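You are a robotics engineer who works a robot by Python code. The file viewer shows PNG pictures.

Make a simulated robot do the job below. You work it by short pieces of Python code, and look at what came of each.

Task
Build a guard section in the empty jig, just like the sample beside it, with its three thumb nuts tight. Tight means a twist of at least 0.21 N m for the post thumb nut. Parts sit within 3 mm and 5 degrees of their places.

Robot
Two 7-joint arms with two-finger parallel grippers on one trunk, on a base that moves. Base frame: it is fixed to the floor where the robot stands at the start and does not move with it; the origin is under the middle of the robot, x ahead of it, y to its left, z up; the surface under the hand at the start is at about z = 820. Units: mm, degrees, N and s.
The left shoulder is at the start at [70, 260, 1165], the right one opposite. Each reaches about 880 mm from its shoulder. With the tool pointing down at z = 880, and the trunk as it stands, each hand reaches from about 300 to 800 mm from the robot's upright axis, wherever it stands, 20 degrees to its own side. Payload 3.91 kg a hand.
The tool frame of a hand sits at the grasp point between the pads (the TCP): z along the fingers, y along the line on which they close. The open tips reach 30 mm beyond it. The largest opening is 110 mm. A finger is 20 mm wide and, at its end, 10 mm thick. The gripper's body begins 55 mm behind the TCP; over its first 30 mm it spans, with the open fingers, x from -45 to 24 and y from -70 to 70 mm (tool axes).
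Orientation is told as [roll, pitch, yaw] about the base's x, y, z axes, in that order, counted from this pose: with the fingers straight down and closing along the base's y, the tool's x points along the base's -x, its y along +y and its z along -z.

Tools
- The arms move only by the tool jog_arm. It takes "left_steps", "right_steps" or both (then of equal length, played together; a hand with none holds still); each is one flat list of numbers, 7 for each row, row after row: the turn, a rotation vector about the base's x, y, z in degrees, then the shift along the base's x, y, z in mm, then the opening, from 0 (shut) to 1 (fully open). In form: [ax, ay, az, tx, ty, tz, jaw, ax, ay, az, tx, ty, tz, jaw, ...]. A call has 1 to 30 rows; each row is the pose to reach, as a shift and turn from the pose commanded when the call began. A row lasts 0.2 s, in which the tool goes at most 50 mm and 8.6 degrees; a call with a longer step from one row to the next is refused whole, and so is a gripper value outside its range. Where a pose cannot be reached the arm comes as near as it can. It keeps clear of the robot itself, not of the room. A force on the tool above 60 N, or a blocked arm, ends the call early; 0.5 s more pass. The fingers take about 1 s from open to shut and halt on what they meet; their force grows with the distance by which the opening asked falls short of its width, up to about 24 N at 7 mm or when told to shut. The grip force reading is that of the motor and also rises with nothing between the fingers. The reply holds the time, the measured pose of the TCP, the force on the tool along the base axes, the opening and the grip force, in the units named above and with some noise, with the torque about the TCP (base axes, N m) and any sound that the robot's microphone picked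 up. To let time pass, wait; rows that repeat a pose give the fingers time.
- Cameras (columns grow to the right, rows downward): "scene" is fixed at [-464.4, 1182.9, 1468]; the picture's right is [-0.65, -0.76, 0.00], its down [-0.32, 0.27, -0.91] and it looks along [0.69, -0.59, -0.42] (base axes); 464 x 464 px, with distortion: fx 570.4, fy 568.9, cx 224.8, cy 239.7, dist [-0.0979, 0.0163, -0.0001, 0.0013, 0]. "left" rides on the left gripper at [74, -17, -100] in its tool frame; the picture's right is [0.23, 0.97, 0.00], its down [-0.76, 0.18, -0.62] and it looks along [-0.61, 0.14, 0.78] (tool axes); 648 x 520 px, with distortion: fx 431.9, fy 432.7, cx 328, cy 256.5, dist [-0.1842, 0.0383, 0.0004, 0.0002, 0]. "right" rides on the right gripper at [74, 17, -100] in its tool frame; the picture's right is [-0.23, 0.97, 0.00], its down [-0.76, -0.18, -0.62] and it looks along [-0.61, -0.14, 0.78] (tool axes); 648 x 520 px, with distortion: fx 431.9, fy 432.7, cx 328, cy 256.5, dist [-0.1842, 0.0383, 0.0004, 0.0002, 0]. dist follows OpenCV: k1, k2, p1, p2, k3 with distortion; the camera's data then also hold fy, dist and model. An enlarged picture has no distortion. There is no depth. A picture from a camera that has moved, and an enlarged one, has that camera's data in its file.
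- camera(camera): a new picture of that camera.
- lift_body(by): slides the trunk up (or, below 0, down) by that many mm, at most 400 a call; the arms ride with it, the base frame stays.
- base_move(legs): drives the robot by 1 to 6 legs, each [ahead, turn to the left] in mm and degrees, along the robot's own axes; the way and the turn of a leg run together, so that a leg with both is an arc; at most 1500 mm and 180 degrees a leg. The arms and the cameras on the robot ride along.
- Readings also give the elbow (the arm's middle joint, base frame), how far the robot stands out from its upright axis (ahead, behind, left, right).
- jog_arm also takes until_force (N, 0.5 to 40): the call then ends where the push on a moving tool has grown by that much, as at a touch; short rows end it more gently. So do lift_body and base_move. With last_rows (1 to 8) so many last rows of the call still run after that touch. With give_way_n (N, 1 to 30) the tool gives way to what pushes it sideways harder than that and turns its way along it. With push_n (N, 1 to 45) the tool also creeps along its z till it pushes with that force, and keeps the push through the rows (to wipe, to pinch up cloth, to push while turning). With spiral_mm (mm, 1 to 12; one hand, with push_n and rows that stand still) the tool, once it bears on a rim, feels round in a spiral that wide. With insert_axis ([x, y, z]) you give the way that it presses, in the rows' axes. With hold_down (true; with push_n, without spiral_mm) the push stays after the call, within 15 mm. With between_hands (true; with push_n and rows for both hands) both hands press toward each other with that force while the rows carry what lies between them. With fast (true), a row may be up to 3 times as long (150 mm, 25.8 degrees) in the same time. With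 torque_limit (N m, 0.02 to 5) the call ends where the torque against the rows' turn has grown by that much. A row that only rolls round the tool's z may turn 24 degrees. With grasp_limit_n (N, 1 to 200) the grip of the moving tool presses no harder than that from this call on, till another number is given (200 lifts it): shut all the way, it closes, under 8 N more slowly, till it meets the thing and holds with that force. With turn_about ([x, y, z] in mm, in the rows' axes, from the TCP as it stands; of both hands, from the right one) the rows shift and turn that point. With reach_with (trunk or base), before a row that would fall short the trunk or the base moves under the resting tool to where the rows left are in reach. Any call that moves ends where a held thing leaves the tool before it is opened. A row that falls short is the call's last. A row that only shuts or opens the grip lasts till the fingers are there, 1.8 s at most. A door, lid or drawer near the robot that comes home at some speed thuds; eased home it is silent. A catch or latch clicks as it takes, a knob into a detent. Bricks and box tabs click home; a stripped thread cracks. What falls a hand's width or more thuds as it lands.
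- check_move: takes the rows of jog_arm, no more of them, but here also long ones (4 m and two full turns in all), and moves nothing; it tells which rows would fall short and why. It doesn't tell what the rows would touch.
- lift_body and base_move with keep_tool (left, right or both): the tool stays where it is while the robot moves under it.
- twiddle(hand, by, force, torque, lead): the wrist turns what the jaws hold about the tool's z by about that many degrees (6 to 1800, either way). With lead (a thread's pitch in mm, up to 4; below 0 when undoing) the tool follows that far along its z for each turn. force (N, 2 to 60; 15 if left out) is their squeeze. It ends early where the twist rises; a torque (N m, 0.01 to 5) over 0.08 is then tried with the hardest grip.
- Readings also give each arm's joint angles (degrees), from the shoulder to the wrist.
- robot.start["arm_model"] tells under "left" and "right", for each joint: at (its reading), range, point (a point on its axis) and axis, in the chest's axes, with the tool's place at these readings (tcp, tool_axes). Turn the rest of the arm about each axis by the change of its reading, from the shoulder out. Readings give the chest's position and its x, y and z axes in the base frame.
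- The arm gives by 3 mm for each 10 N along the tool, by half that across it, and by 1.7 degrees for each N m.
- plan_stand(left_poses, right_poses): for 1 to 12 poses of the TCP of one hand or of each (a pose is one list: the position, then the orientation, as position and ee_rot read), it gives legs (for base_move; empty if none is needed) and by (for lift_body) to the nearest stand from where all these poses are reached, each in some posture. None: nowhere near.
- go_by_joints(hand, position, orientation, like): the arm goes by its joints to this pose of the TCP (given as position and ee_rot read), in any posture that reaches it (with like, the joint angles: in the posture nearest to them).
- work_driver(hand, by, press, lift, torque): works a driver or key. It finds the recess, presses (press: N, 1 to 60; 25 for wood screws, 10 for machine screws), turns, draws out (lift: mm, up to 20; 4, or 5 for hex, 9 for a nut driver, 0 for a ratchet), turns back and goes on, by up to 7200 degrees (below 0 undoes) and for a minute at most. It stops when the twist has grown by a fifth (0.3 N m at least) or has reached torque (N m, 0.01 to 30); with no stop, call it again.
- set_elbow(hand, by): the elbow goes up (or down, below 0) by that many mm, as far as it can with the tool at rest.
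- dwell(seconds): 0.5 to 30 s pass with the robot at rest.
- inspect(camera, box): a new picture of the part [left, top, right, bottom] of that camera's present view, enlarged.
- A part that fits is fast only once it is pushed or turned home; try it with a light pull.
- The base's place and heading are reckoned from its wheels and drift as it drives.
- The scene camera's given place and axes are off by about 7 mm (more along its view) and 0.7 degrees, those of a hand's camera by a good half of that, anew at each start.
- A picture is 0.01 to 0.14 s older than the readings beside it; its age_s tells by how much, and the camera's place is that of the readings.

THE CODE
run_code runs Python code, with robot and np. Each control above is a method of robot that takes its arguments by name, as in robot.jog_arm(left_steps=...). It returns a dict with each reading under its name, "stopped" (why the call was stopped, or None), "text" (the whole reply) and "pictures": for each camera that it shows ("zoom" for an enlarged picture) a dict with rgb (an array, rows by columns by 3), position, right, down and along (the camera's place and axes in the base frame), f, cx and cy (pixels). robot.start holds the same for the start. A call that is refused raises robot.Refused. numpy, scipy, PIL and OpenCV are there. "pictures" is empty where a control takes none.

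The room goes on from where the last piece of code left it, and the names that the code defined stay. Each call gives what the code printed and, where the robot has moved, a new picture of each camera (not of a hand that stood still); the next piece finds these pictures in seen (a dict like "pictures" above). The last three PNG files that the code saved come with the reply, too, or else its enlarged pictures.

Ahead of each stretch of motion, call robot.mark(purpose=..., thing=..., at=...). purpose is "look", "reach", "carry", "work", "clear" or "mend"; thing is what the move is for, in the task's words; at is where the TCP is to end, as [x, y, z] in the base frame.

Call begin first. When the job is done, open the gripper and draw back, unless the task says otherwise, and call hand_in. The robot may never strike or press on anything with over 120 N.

Request:
begin()

```text
The code runs in /workdir/runs/start0.
clock: 0.0
left_position: [560.7, 296.3, 1090.8]
left_ee_rot: [0.1, 0.0, 0.0]
left_contact_force: [0.5, -0.3, 0.1]
left_torque: [0.01, -0.04, -0.02]
left_width: 110.0
left_grip_force: 0.0
left_joint angles: [126.3, 30.3, -118.0, 87.8, -83.6, 31.0, 141.5]
left_elbow: [351.6, 426.4, 1356.1]
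right_position: [378.1, -85.2, 1138.2]
right_ee_rot: [0.0, -0.1, 0.0]
right_contact_force: [-0.5, -0.1, -0.8]
right_torque: [0.03, -0.03, 0.0]
right_width: 109.9
right_grip_force: 0.1
right_joint angles: [126.8, 15.8, -84.7, 120.3, -83.6, 38.0, -161.5]
right_elbow: [365.6, -332.6, 1389.5]
trunk travel left (down, up): [-675.0, 265.0]
robot x, y, heading: [2.0, 1.9, -0.1]
stands out: [613.0, 284.0, 510.0, 397.0]
chest position: [-0.2, 0.0, 1165.0]
chest axes: [[1.0, 0.0, -0.0002], [0.0, 1.0, -0.0001], [0.0002, 0.0001, 1.0]]
at 0 s; pictures: scene, right, left
```

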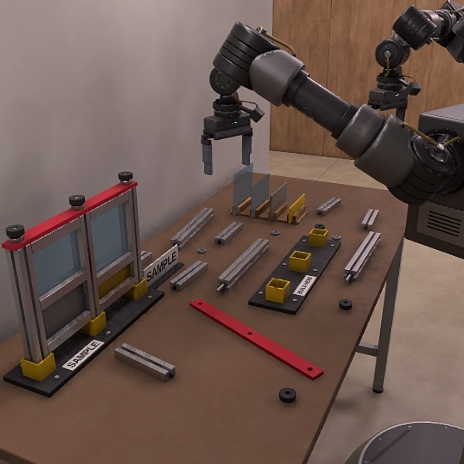

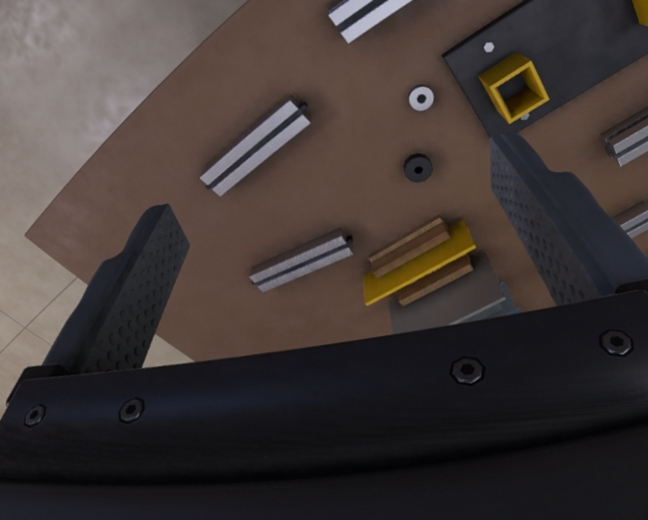

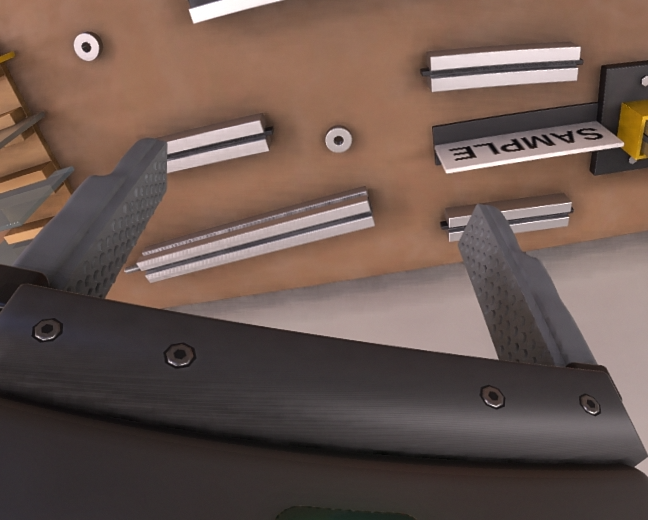

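```python
import numpy as np, cv2
from PIL import Image
print(robot.start.keys())
for k,v in robot.start['pictures'].items():
    print(k, {a:b for a,b in v.items() if a!='rgb'})
def save(p,name):
    Image.fromarray(p['rgb']).save(name)
r=robot.inspect(camera='scene',box=[0,160,180,400]); 
print(r['text']); z1=r['pictures']['zoom']; print({a:b for a,b in z1.items() if a!='rgb'}, z1['rgb'].shape)
r=robot.inspect(camera='scene',box=[160,150,400,330]); z2=r['pictures']['zoom']
r=robot.inspect(camera='scene',box=[100,270,370,420]); z3=r['pictures']['zoom']
```

```text
dict_keys(['stopped', 'text', 'clock', 'left_position', 'left_ee_rot', 'left_contact_force', 'left_torque', 'left_width', 'left_grip_force', 'left_joint angles', 'left_elbow', 'right_position', 'right_ee_rot', 'right_contact_force', 'right_torque', 'right_width', 'right_grip_force', 'right_joint angles', 'right_elbow', 'trunk travel left (down, up)', 'robot x, y, heading', 'stands out', 'chest position', 'chest axes', 'pictures', 'arm_model'])
scene {'position': array([-464.4, 1182.9, 1468. ]), 'right': array([-0.6452, -0.764 ,  0.    ]), 'down': array([-0.3189,  0.2693, -0.9087]), 'along': array([ 0.6943, -0.5863, -0.4174]), 'f': 570.4, 'cx': 224.8, 'cy': 239.7, 'fy': 568.9, 'dist': array([-0.0979,  0.0163, -0.0001,  0.0013,  0.    ]), 'model': 'radial', 'age_s': 0.062}
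right {'position': array([ 303.9,  -69. , 1238.1]), 'right': array([ 2.272e-01,  9.738e-01, -7.000e-04]), 'down': array([ 0.7607, -0.177 ,  0.6245]), 'along': array([ 0.608 , -0.1425, -0.781 ]), 'f': 431.9, 'cx': 328.0, 'cy': 256.5, 'fy': 432.7, 'dist': array([-0.1842,  0.0383,  0.0004,  0.0002,  0.    ]), 'model': 'radial', 'age_s': 0.021}
left {'position': array([ 484.8,  280.2, 1191.5]), 'right': array([-2.286e-01,  9.735e-01,  8.000e-04]), 'down': array([0.7609, 0.1782, 0.624 ]), 'along': array([ 0.6073,  0.1432, -0.7815]), 'f': 431.9, 'cx': 328.0, 'cy': 256.5, 'fy': 432.7, 'dist': array([-0.1842,  0.0383,  0.0004,  0.0002,  0.    ]), 'model': 'radial', 'age_s': 0.051}
1.89 times; it has an f, cx and cy of its own
{'position': array([-464.4, 1182.9, 1468. ]), 'right': array([-0.6452, -0.764 ,  0.    ]), 'down': array([-0.3189,  0.2693, -0.9087]), 'along': array([ 0.6943, -0.5863, -0.4174]), 'f': 1075.4, 'cx': 469.6, 'cy': 153.4, 'age_s': 0.062} (464, 464, 3)
at 0 s; pictures: 002_zoom.png, 003_zoom.png, 004_zoom.png
```

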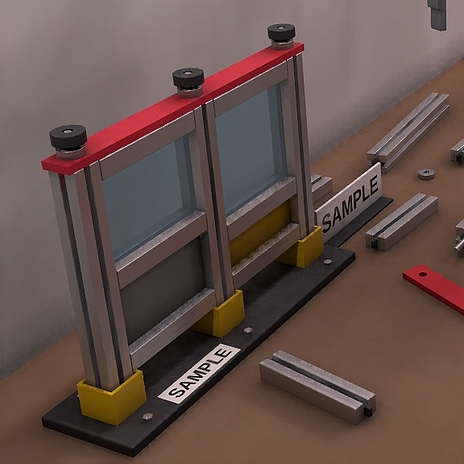

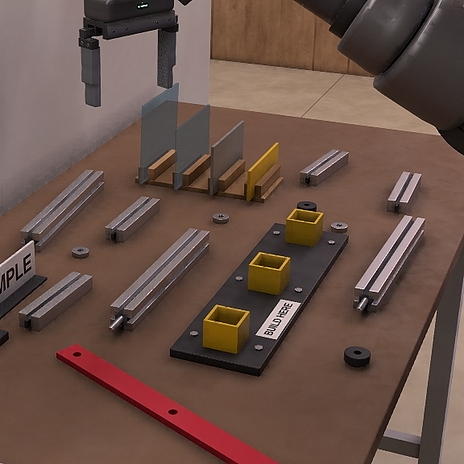

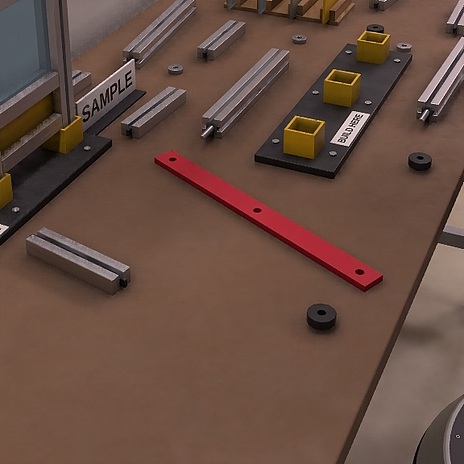

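```python
Z={}
def zoom(cam,box,name=None,up=2):
    r=robot.inspect(camera=cam,box=box); p=r['pictures']['zoom']
    if name:
        Z[name]=p
        im=Image.fromarray(p['rgb']); im=im.resize((im.width*up,im.height*up),Image.LANCZOS); im.save(name+'.png')
    return p
zoom('scene',[0,205,100,305],'a'); zoom('scene',[0,290,110,400],'b'); zoom('scene',[65,165,165,265],'c')
```

```text
at 0 s; pictures: a.png, b.png, c.png
```

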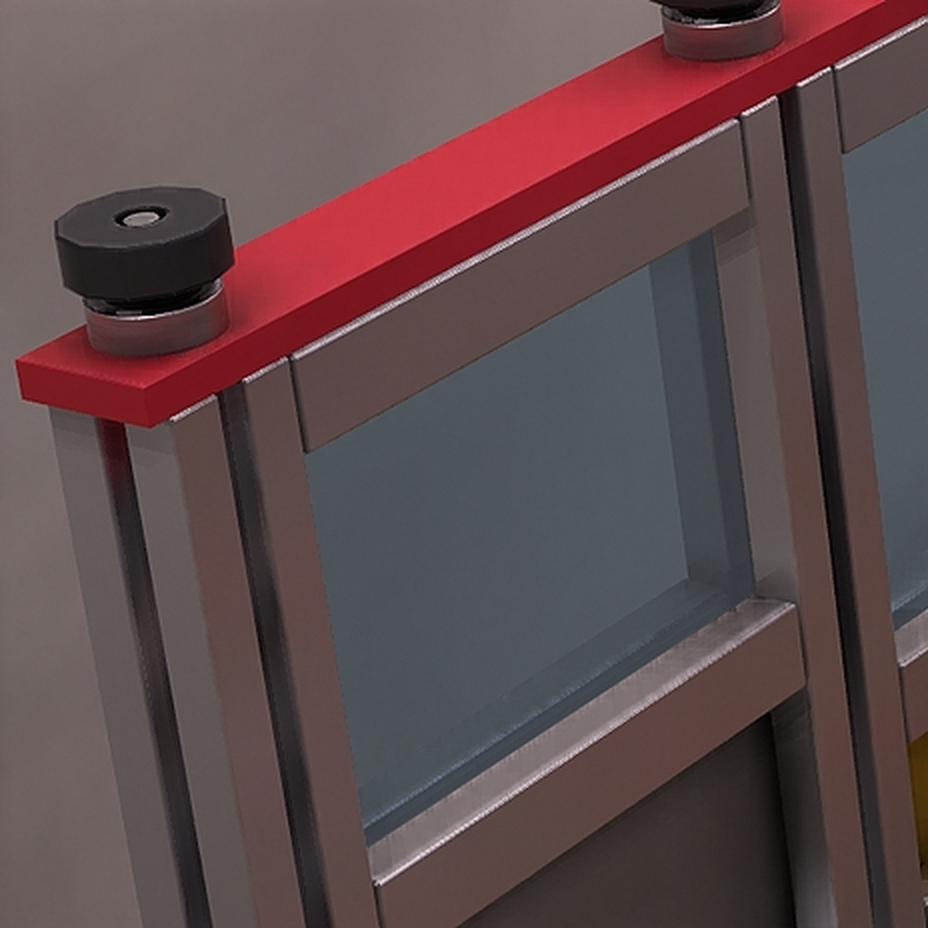

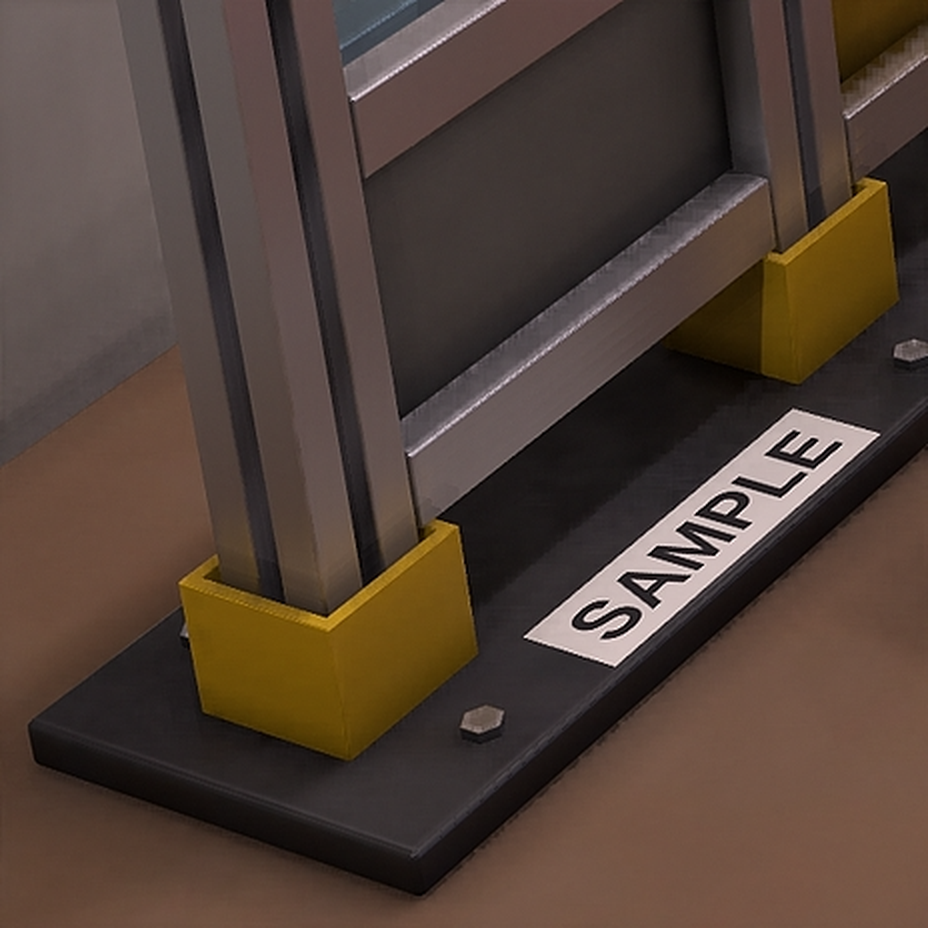

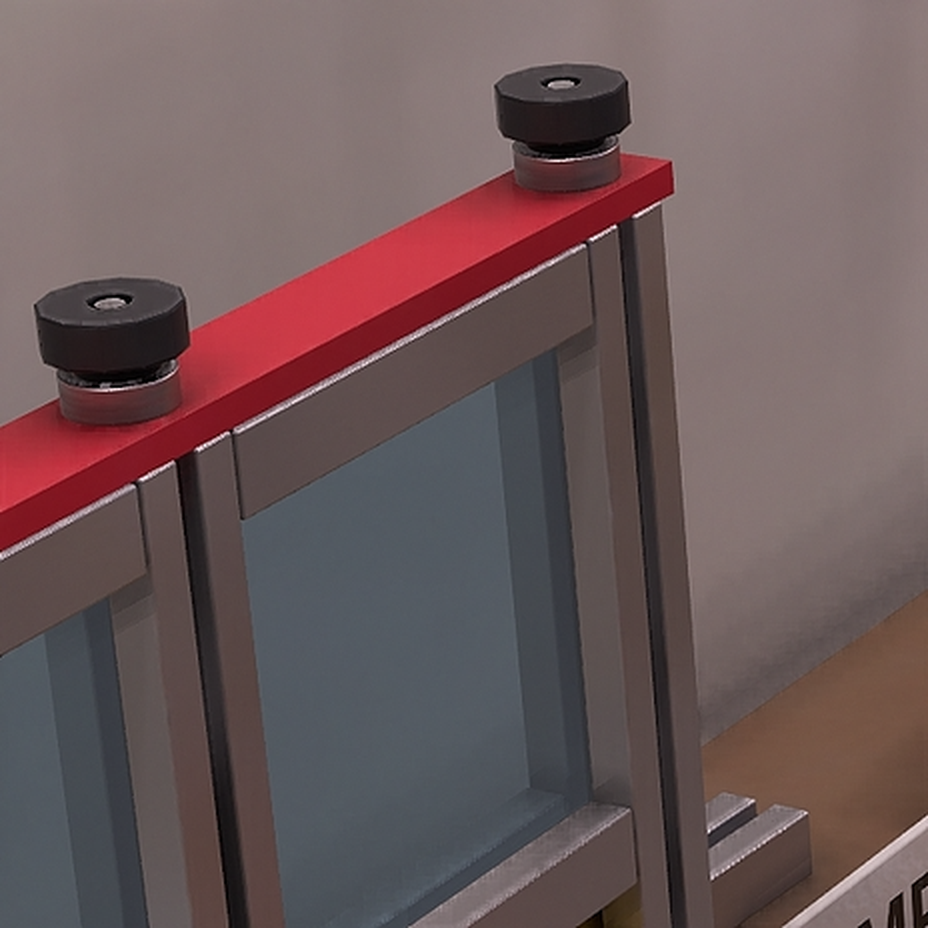

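```python
zoom('scene',[75,240,175,340],'d'); zoom('scene',[222,155,322,255],'e'); zoom('scene',[240,215,350,325],'f')
```

```text
at 0 s; pictures: d.png, e.png, f.png
```

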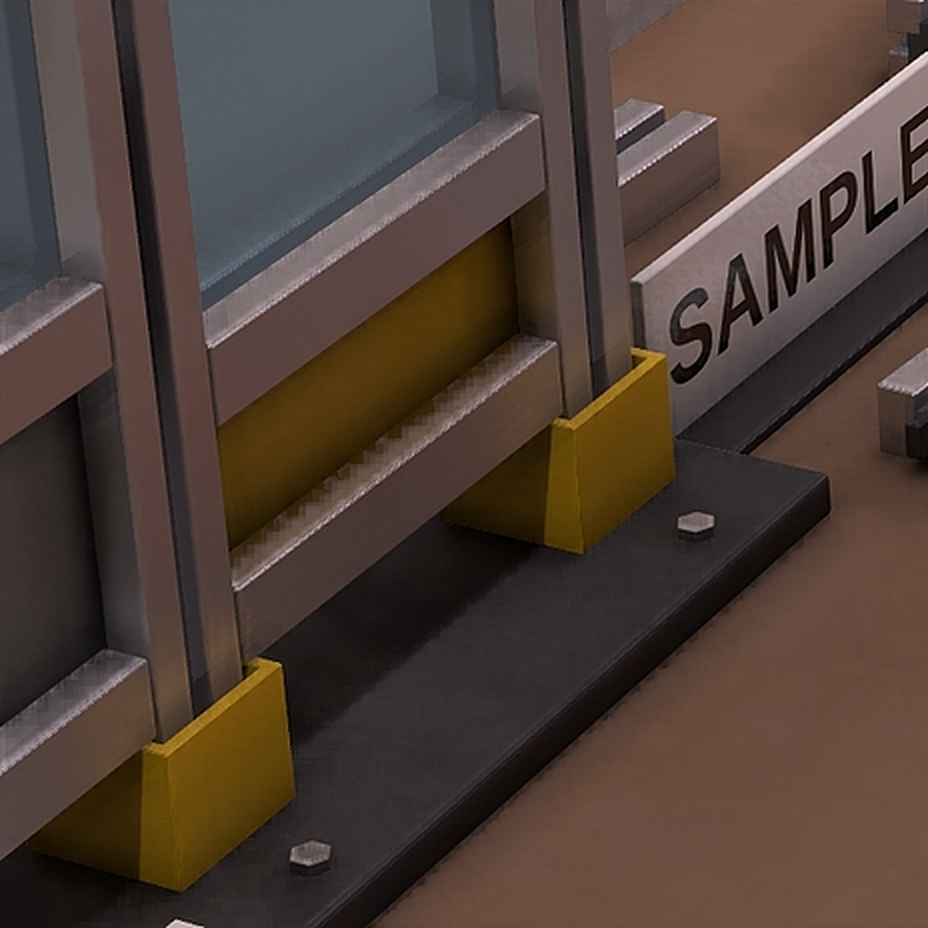

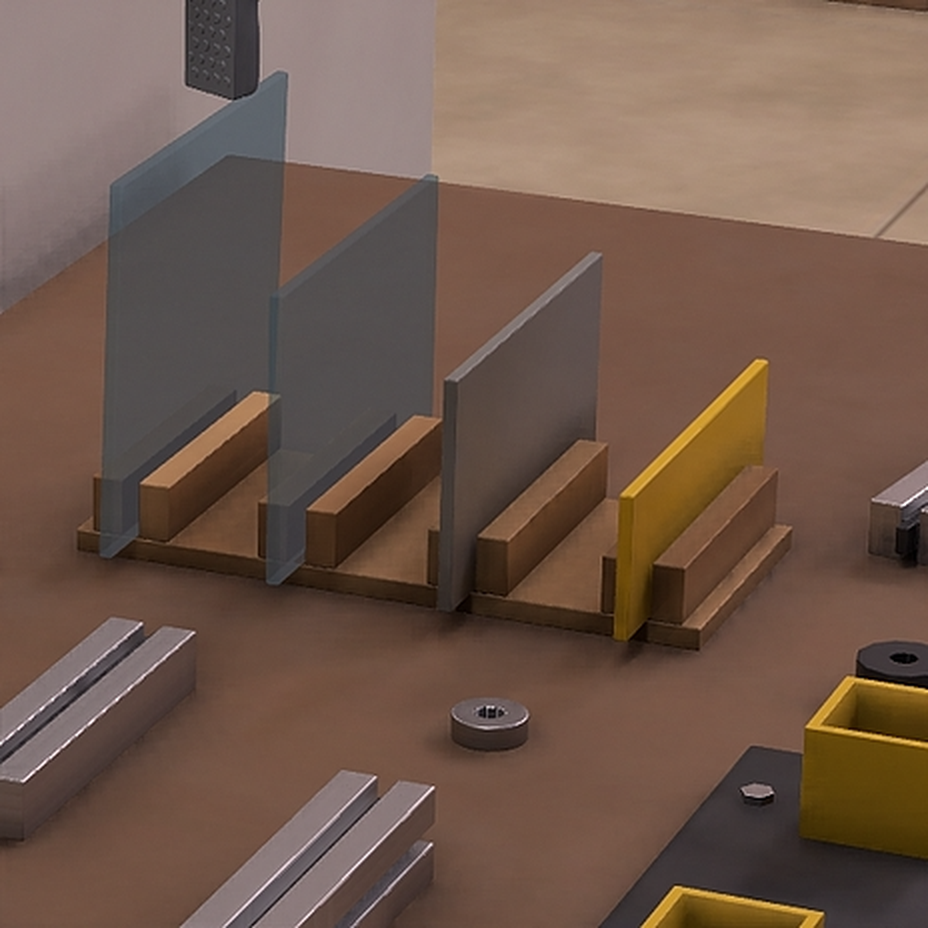

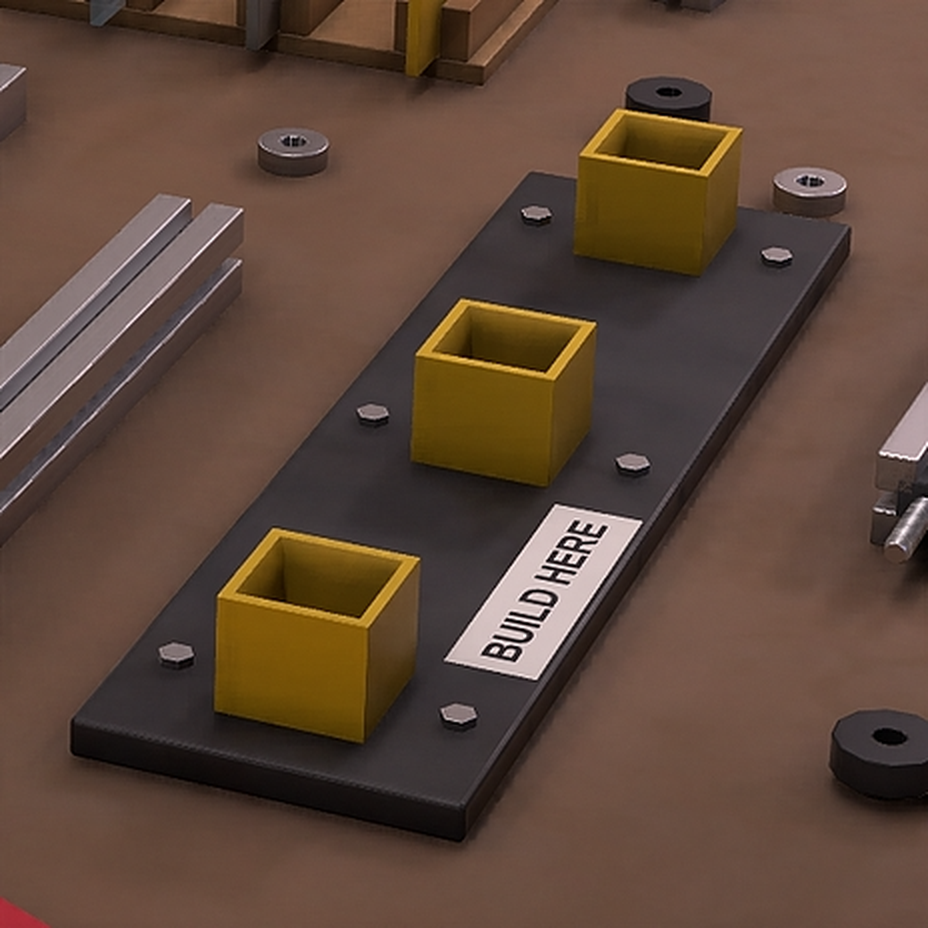

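```python
zoom('left',[400,20,648,260],'g'); zoom('left',[100,90,390,300],'h'); zoom('right',[180,60,400,310],'i')
for k in 'ghi': print(Z[k]['rgb'].shape)
```

```text
(520, 648, 3)
(520, 648, 3)
(520, 648, 3)
at 0 s; pictures: g.png, h.png, i.png
```

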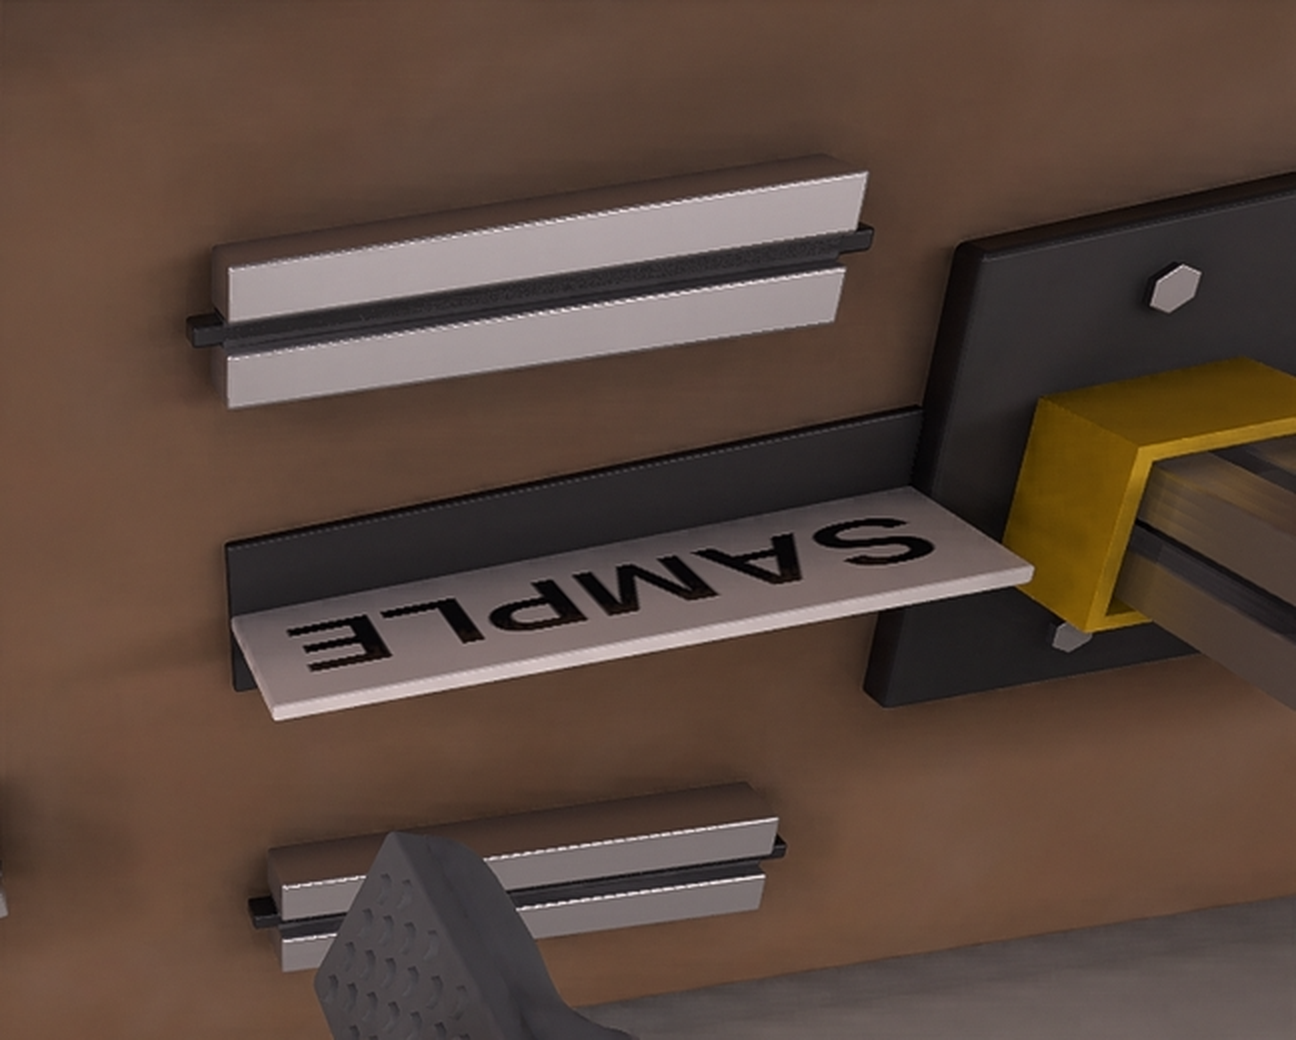

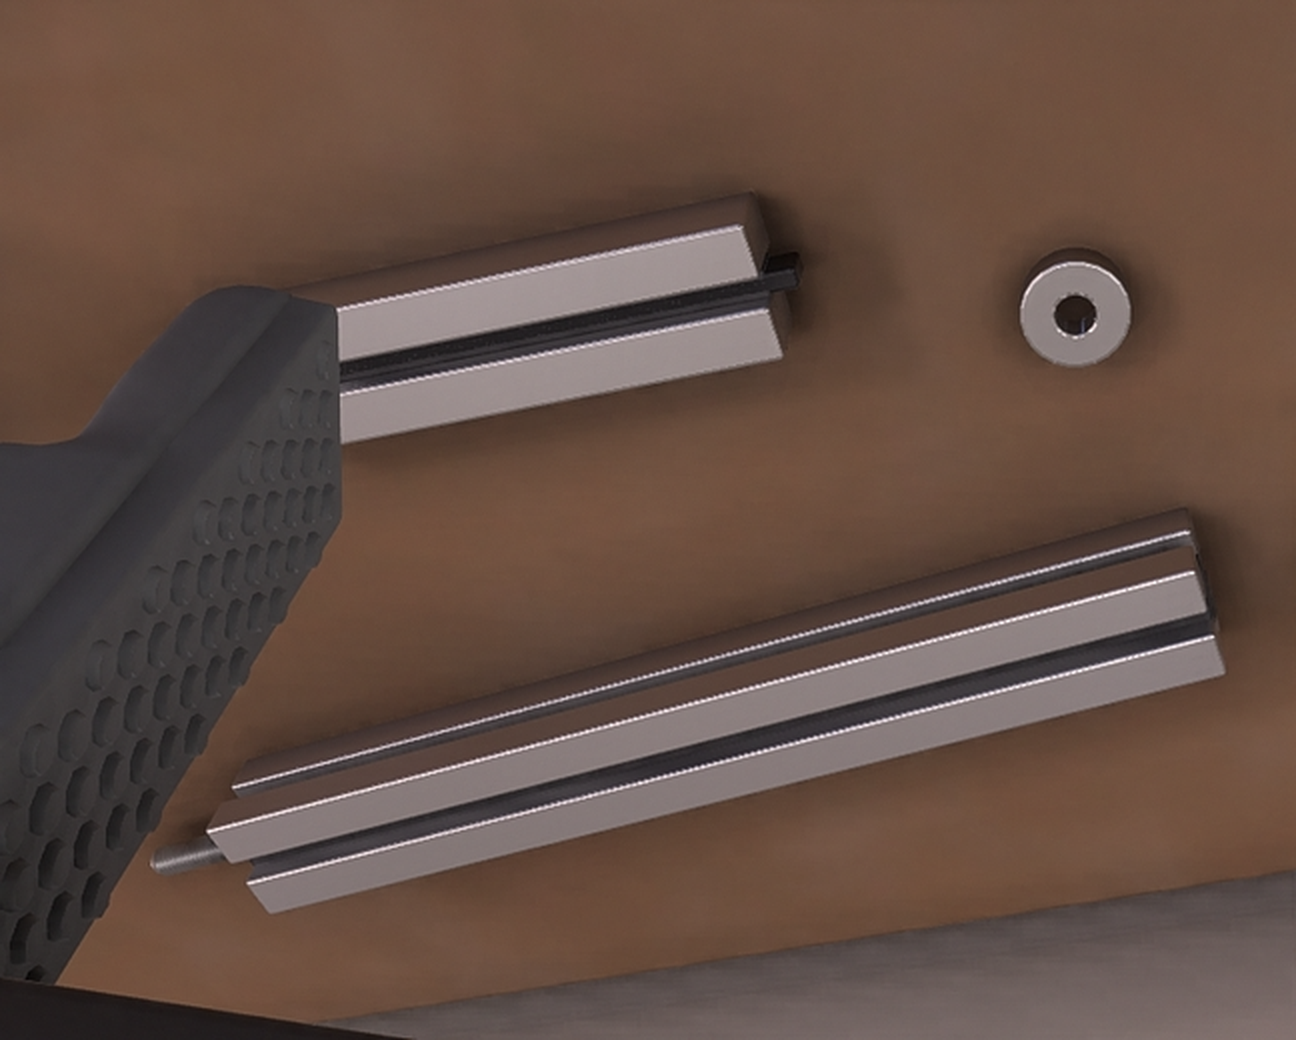

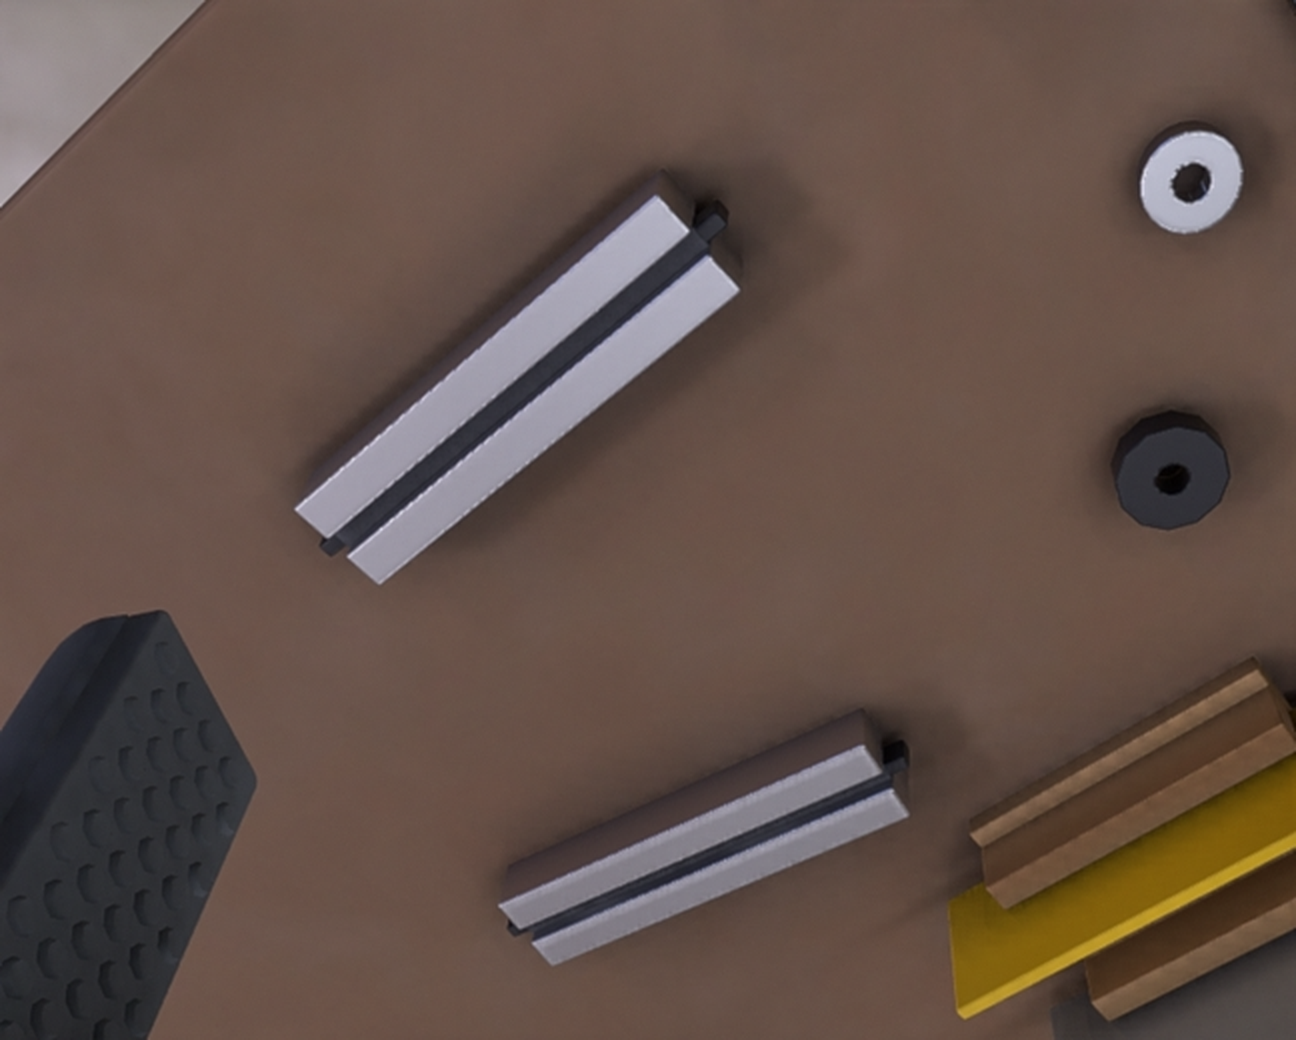

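```python
zoom('scene',[160,200,280,300],'j'); zoom('scene',[305,190,395,320],'k'); zoom('scene',[105,325,190,400],'l')
```

```text
at 0 s; pictures: j.png, k.png, l.png
```

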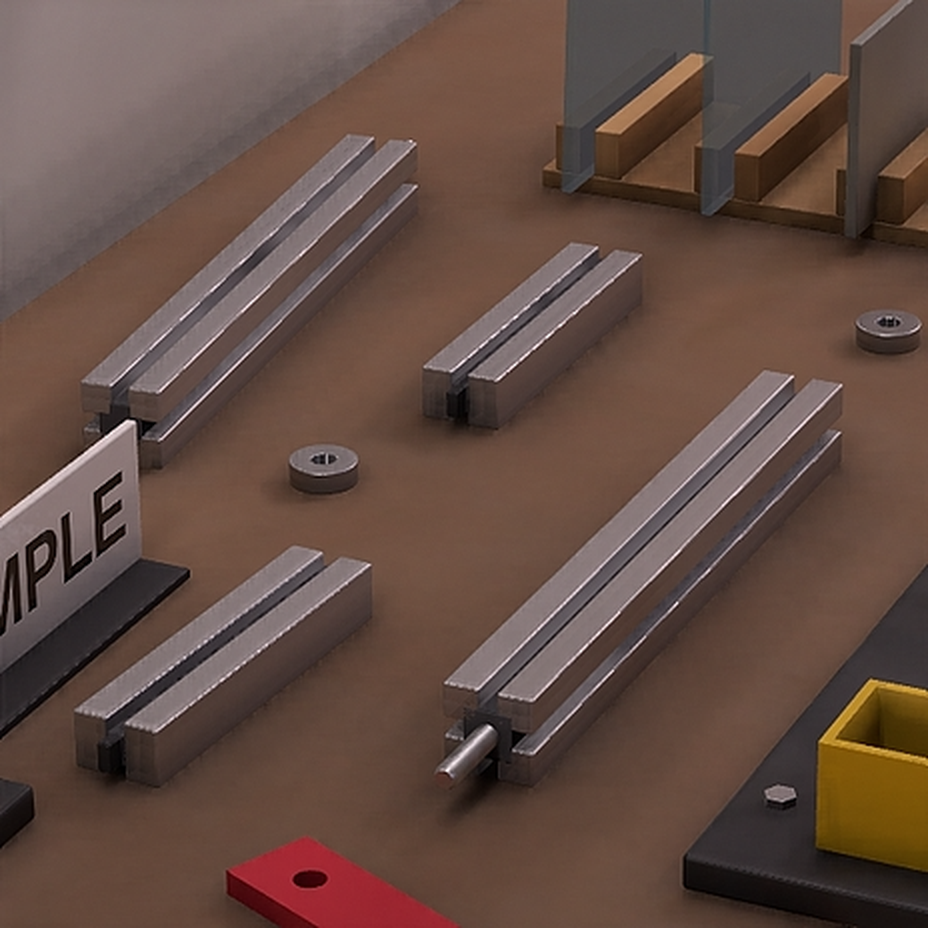

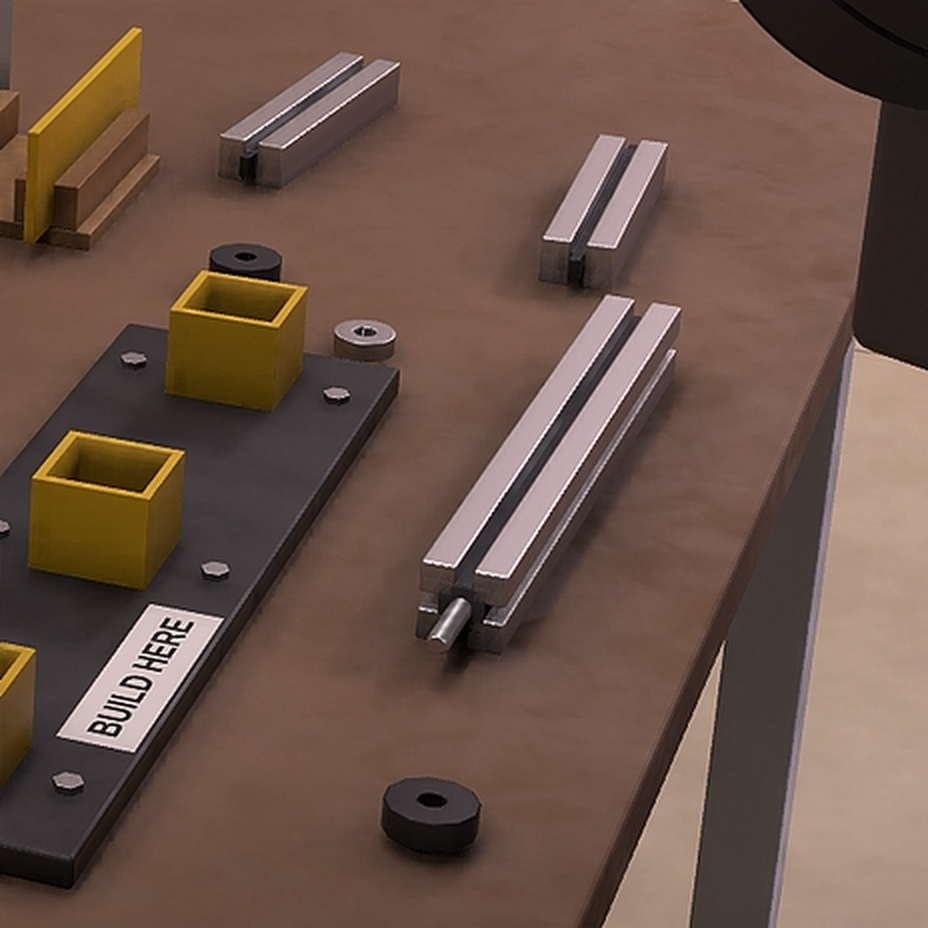

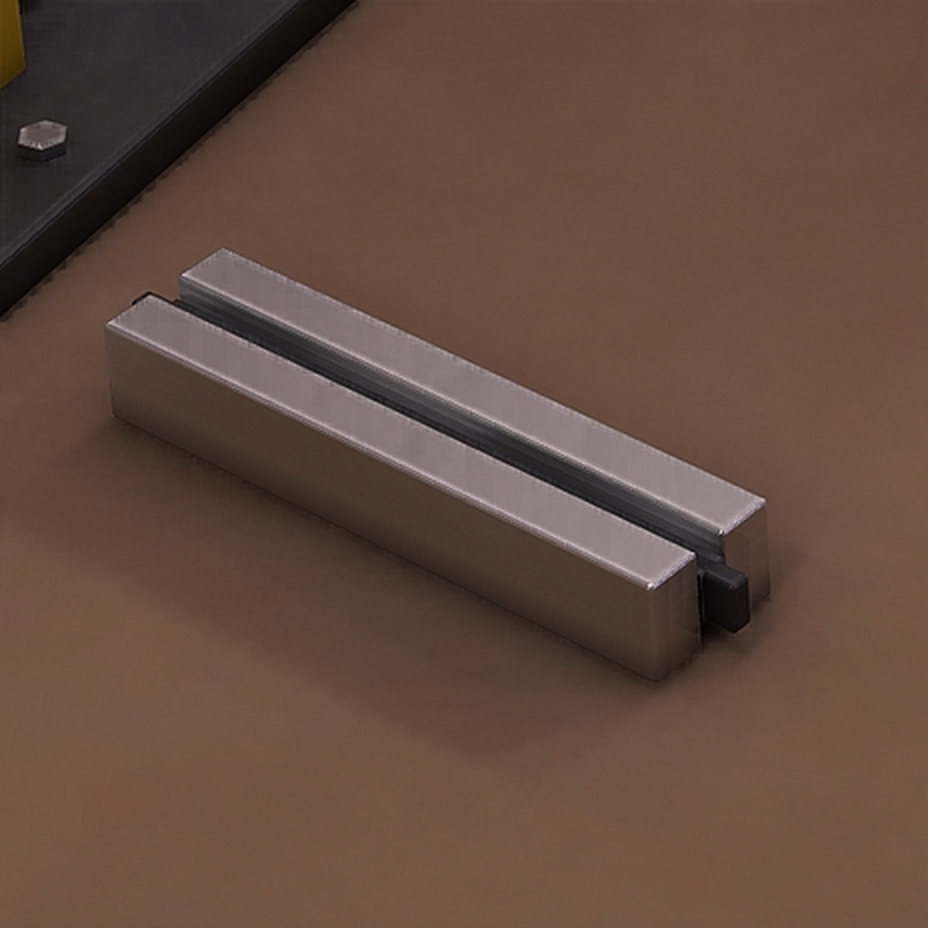

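```python
from scipy.spatial.transform import Rotation as Rot
np.set_printoptions(precision=2,suppress=True,linewidth=160)
def camR(p): return np.array([p['right'],p['down'],p['along']],float)
def ray(p,u,v):
    f=p['f']; fy=p.get('fy',f)
    if 'dist' in p and p['dist'] is not None:
        K=np.array([[f,0,p['cx']],[0,fy,p['cy']],[0,0,1]])
        x=cv2.undistortPointsIter(np.array([[[u,v]]],float),K,np.array(p['dist'],float),None,None,(3,50,1e-9))[0,0]
    else: x=[(u-p['cx'])/f,(v-p['cy'])/fy]
    d=np.array([x[0],x[1],1])@camR(p)
    return np.array(p['position'],float), d/np.linalg.norm(d)
def proj(p,X):
    X=np.atleast_2d(X).astype(float)
    c=(X-p['position'])@camR(p).T
    x=c[:,0]/c[:,2]; y=c[:,1]/c[:,2]
    f=p['f']; fy=p.get('fy',f)
    if 'dist' in p and p['dist'] is not None:
        k1,k2,p1,p2,k3=p['dist']; r2=x*x+y*y
        g=1+k1*r2+k2*r2*r2+k3*r2**3
        x,y=x*g+2*p1*x*y+p2*(r2+2*x*x), y*g+p1*(r2+2*y*y)+2*p2*x*y
    return np.stack([f*x+p['cx'],fy*y+p['cy']],1)
def onz(p,u,v,z):
    o,d=ray(p,u,v); return o+d*(z-o[2])/d[2]
def tri(obs):
    A=np.zeros((3,3));b=np.zeros(3);rs=[]
    for p,u,v in obs:
        o,d=ray(p,u,v); M=np.eye(3)-np.outer(d,d); A+=M;b+=M@o; rs.append((o,d))
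    X=np.linalg.solve(A,b)
    return X,[round(float(np.linalg.norm(np.cross(X-o,d))),2) for o,d in rs]
def U(n,u,v,up=2): return (Z[n],(u+.5)/up-.5,(v+.5)/up-.5)
print('washer A',tri([U('h',1075,315),U('j',323,458)]))
print('post far top corner',tri([U('h',1224,674),U('j',83,382)]))
print('rail corner',tri([U('h',742,226),U('j',497,381)]))
print('rail g corner',tri([U('g',867,172),U('j',158,730)]))
print('rail g corner',tri([U('g',229,267),U('j',371,562)]))
print('washer B',tri([U('i',1191,181),U('k',365,330)]))
print('nut B',tri([U('i',1172,478),U('k',246,256)]))
print('rail i1',tri([U('i',655,196),U('k',615,248)]), tri([U('i',296,510),U('k',667,143)]))
print('rail i2',tri([U('i',864,744),U('k',282,148)]), tri([U('i',499,906),U('k',400,62)]))
S0=robot.start['pictures']
print(robot.start['arm_model'])
```

```text
washer A (array([647.4 , 328.43, 796.67]), [1.56, 1.56])
post far top corner (array([718.21, 383.27, 819.8 ]), [4.48, 4.48])
rail corner (array([641.5 , 251.8 , 805.41]), [0.43, 0.43])
rail g corner (array([497.07, 509.  , 816.17]), [1.37, 1.37])
rail g corner (array([547.33, 384.96, 812.44]), [0.24, 0.24])
washer B (array([459.62,  -9.57, 802.86]), [3.04, 3.04])
nut B (array([536.58, -23.41, 807.52]), [4.7, 4.7])
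rail i1 (array([ 432.69, -139.65,  810.26]), [0.61, 0.61]) (array([ 496.01, -264.33,  805.84]), [0.08, 0.08])
rail i2 (array([ 605.05, -125.4 ,  809.06]), [4.81, 4.81]) (array([ 647.74, -260.39,  804.19]), [3.99, 3.99])
{'left': {'at': [126.28, 30.32, -117.98, 87.8, -83.65, 30.99, 141.49], 'range': [[-66.0, 170.0], [-23.0, 147.0], [-147.0, 147.0], [2.0, 144.0], [-84.0, 84.0], [-115.0, 115.0], [-172.0, 172.0]], 'point': [[69.8, 187.7, 0.1], [69.8, 260.1, 0.1], [148.8, 317.4, 58.1], [352.8, 427.4, 189.9], [527.6, 271.7, 183.9], [558.8, 296.5, 117.4], [558.8, 296.5, 62.4]], 'axis': [[0.0, -1.0, -0.0001], [-0.5919, -0.0001, 0.806], [-0.6958, -0.5047, -0.511], [0.3318, 0.4051, -0.8519], [-0.6708, -0.5337, -0.515], [-0.6225, 0.7826, -0.0001], [-0.0002, 0.0, 1.0]], 'slides': [False, False, False, False, False, False, False], 'tcp': [558.9, 296.5, -72.6], 'tool_axes': [[-1.0, 0.0001, -0.0002], [0.0001, 1.0, 0.0], [0.0002, 0.0, -1.0]]}, 'right': {'at': [126.75, 15.76, -84.66, 120.35, -83.65, 38.05, -161.47], 'range': [[-66.0, 170.0], [-23.0, 147.0], [-147.0, 147.0], [2.0, 144.0], [-84.0, 84.0], [-115.0, 115.0], [-172.0, 172.0]], 'point': [[69.8, -187.9, 0.1], [69.8, -260.2, 0.1], [157.3, -291.1, 65.5], [366.5, -333.3, 225.4], [331.5, -101.8, 224.3], [376.8, -86.6, 163.2], [376.8, -86.6, 108.2]], 'axis': [[0.0, -1.0, -0.0001], [0.5985, 0.0001, -0.8011], [0.771, -0.2716, 0.576], [-0.6162, -0.0896, 0.7825], [0.7467, 0.2498, 0.6165], [-0.3173, 0.9483, 0.0001], [0.0002, 0.0002, -1.0]], 'slides': [False, False, False, False, False, False, False], 'tcp': [376.9, -86.6, -26.8], 'tool_axes': [[-1.0, 0.0005, -0.0002], [0.0005, 1.0, 0.0002], [0.0002, 0.0002, -1.0]]}}
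at 0 s; pictures: none, as the robot has not moved
```

```python
def ortho(p,z,x0,x1,y0,y1,s=1.0):
    # image: up=+x, left=+y
    xs=np.arange(x1,x0,-1/s); ys=np.arange(y1,y0,-1/s)
    Xg,Yg=np.meshgrid(xs,ys,indexing='ij')
    P=np.stack([Xg.ravel(),Yg.ravel(),np.full(Xg.size,z)],1)
    uv=proj(p,P).astype(np.float32)
    c=(P-p['position'])@camR(p).T
    bad=(c[:,2]<=0)|(np.hypot(c[:,0],c[:,1])>1.3*c[:,2]); uv[bad]=-10
    return cv2.remap(p['rgb'],uv[:,0].reshape(Xg.shape),uv[:,1].reshape(Xg.shape),cv2.INTER_CUBIC)
def grid(im,x0,x1,y0,y1,s,step=100):
    im=im.copy()
    for x in range(int(np.ceil(x0/step))*step,int(x1)+1,step):
        r=int((x1-x)*s); cv2.line(im,(0,r),(im.shape[1],r),(0,255,0),1); cv2.putText(im,str(x),(2,r-2),0,0.45,(255,255,0),1)
    for y in range(int(np.ceil(y0/step))*step,int(y1)+1,step):
        c=int((y1-y)*s); cv2.line(im,(c,0),(c,im.shape[0]),(0,255,0),1); cv2.putText(im,str(y),(c+2,12),0,0.45,(255,255,0),1)
    return im
B=(50,900,-450,1100)
for k in ['scene','left','right']:
    Image.fromarray(grid(ortho(S0[k],800,*B,0.9),*B,0.9)).save('o_'+k+'.png')
```

```text
at 0 s; pictures: o_scene.png, o_left.png, o_right.png
```

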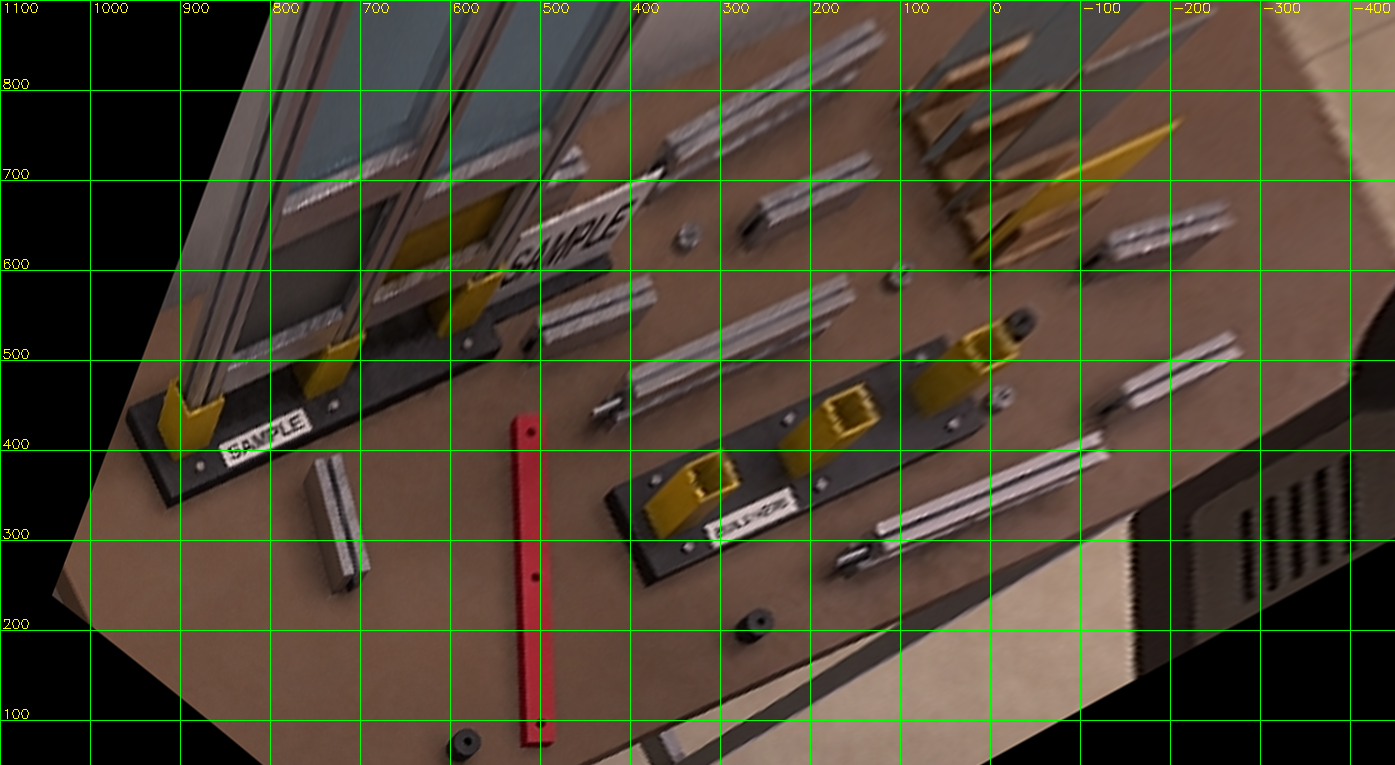

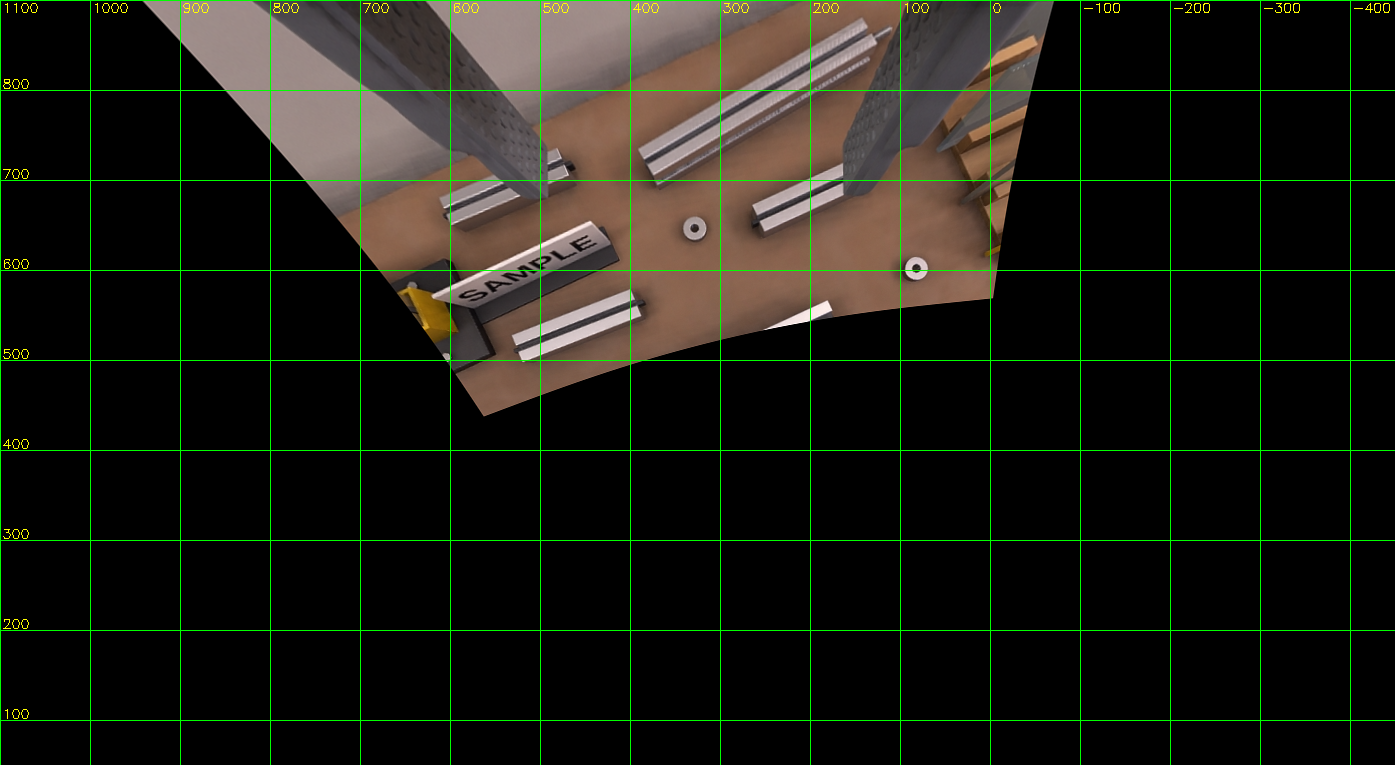

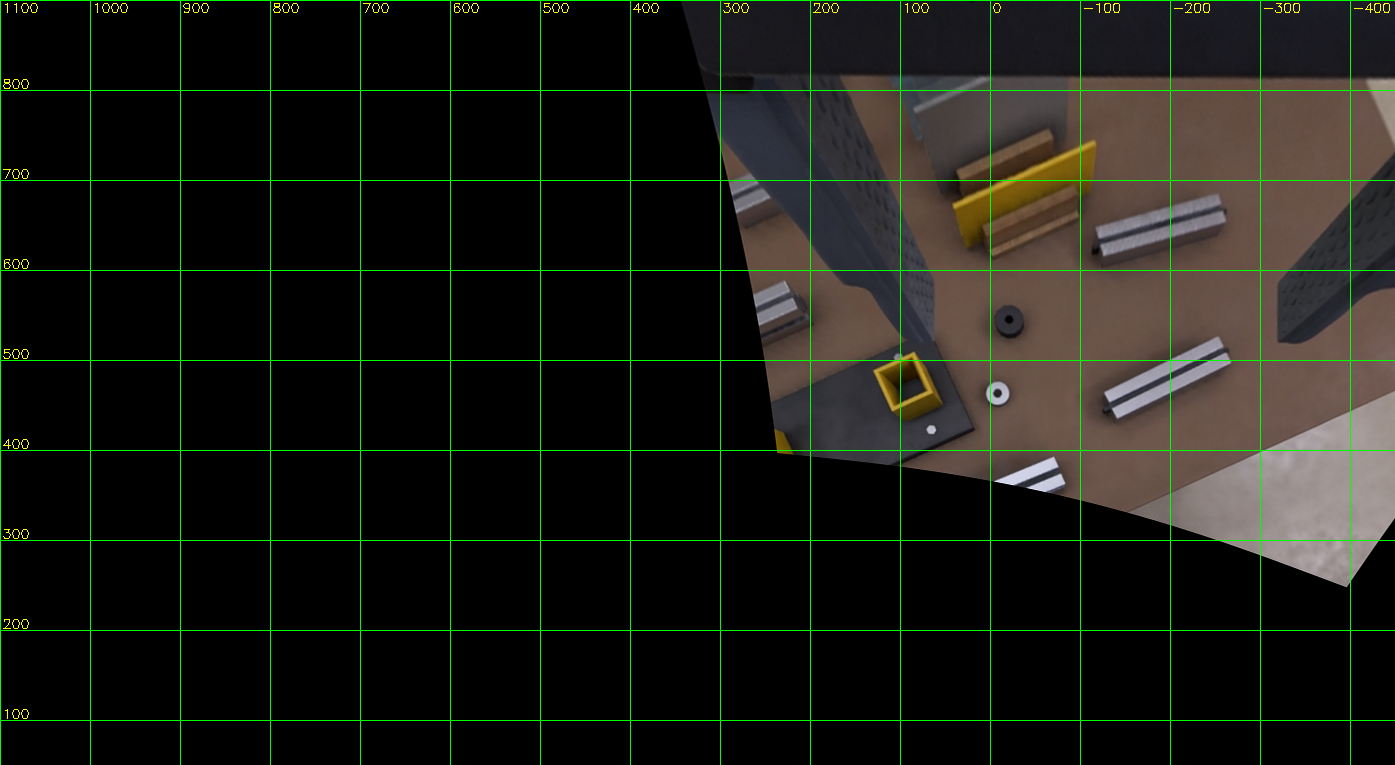

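```python
zoom('scene',[185,65,295,185],'m'); zoom('right',[430,0,648,175],'n'); zoom('left',[0,0,260,260],'o')
```

```text
at 0 s; pictures: m.png, n.png, o.png
```

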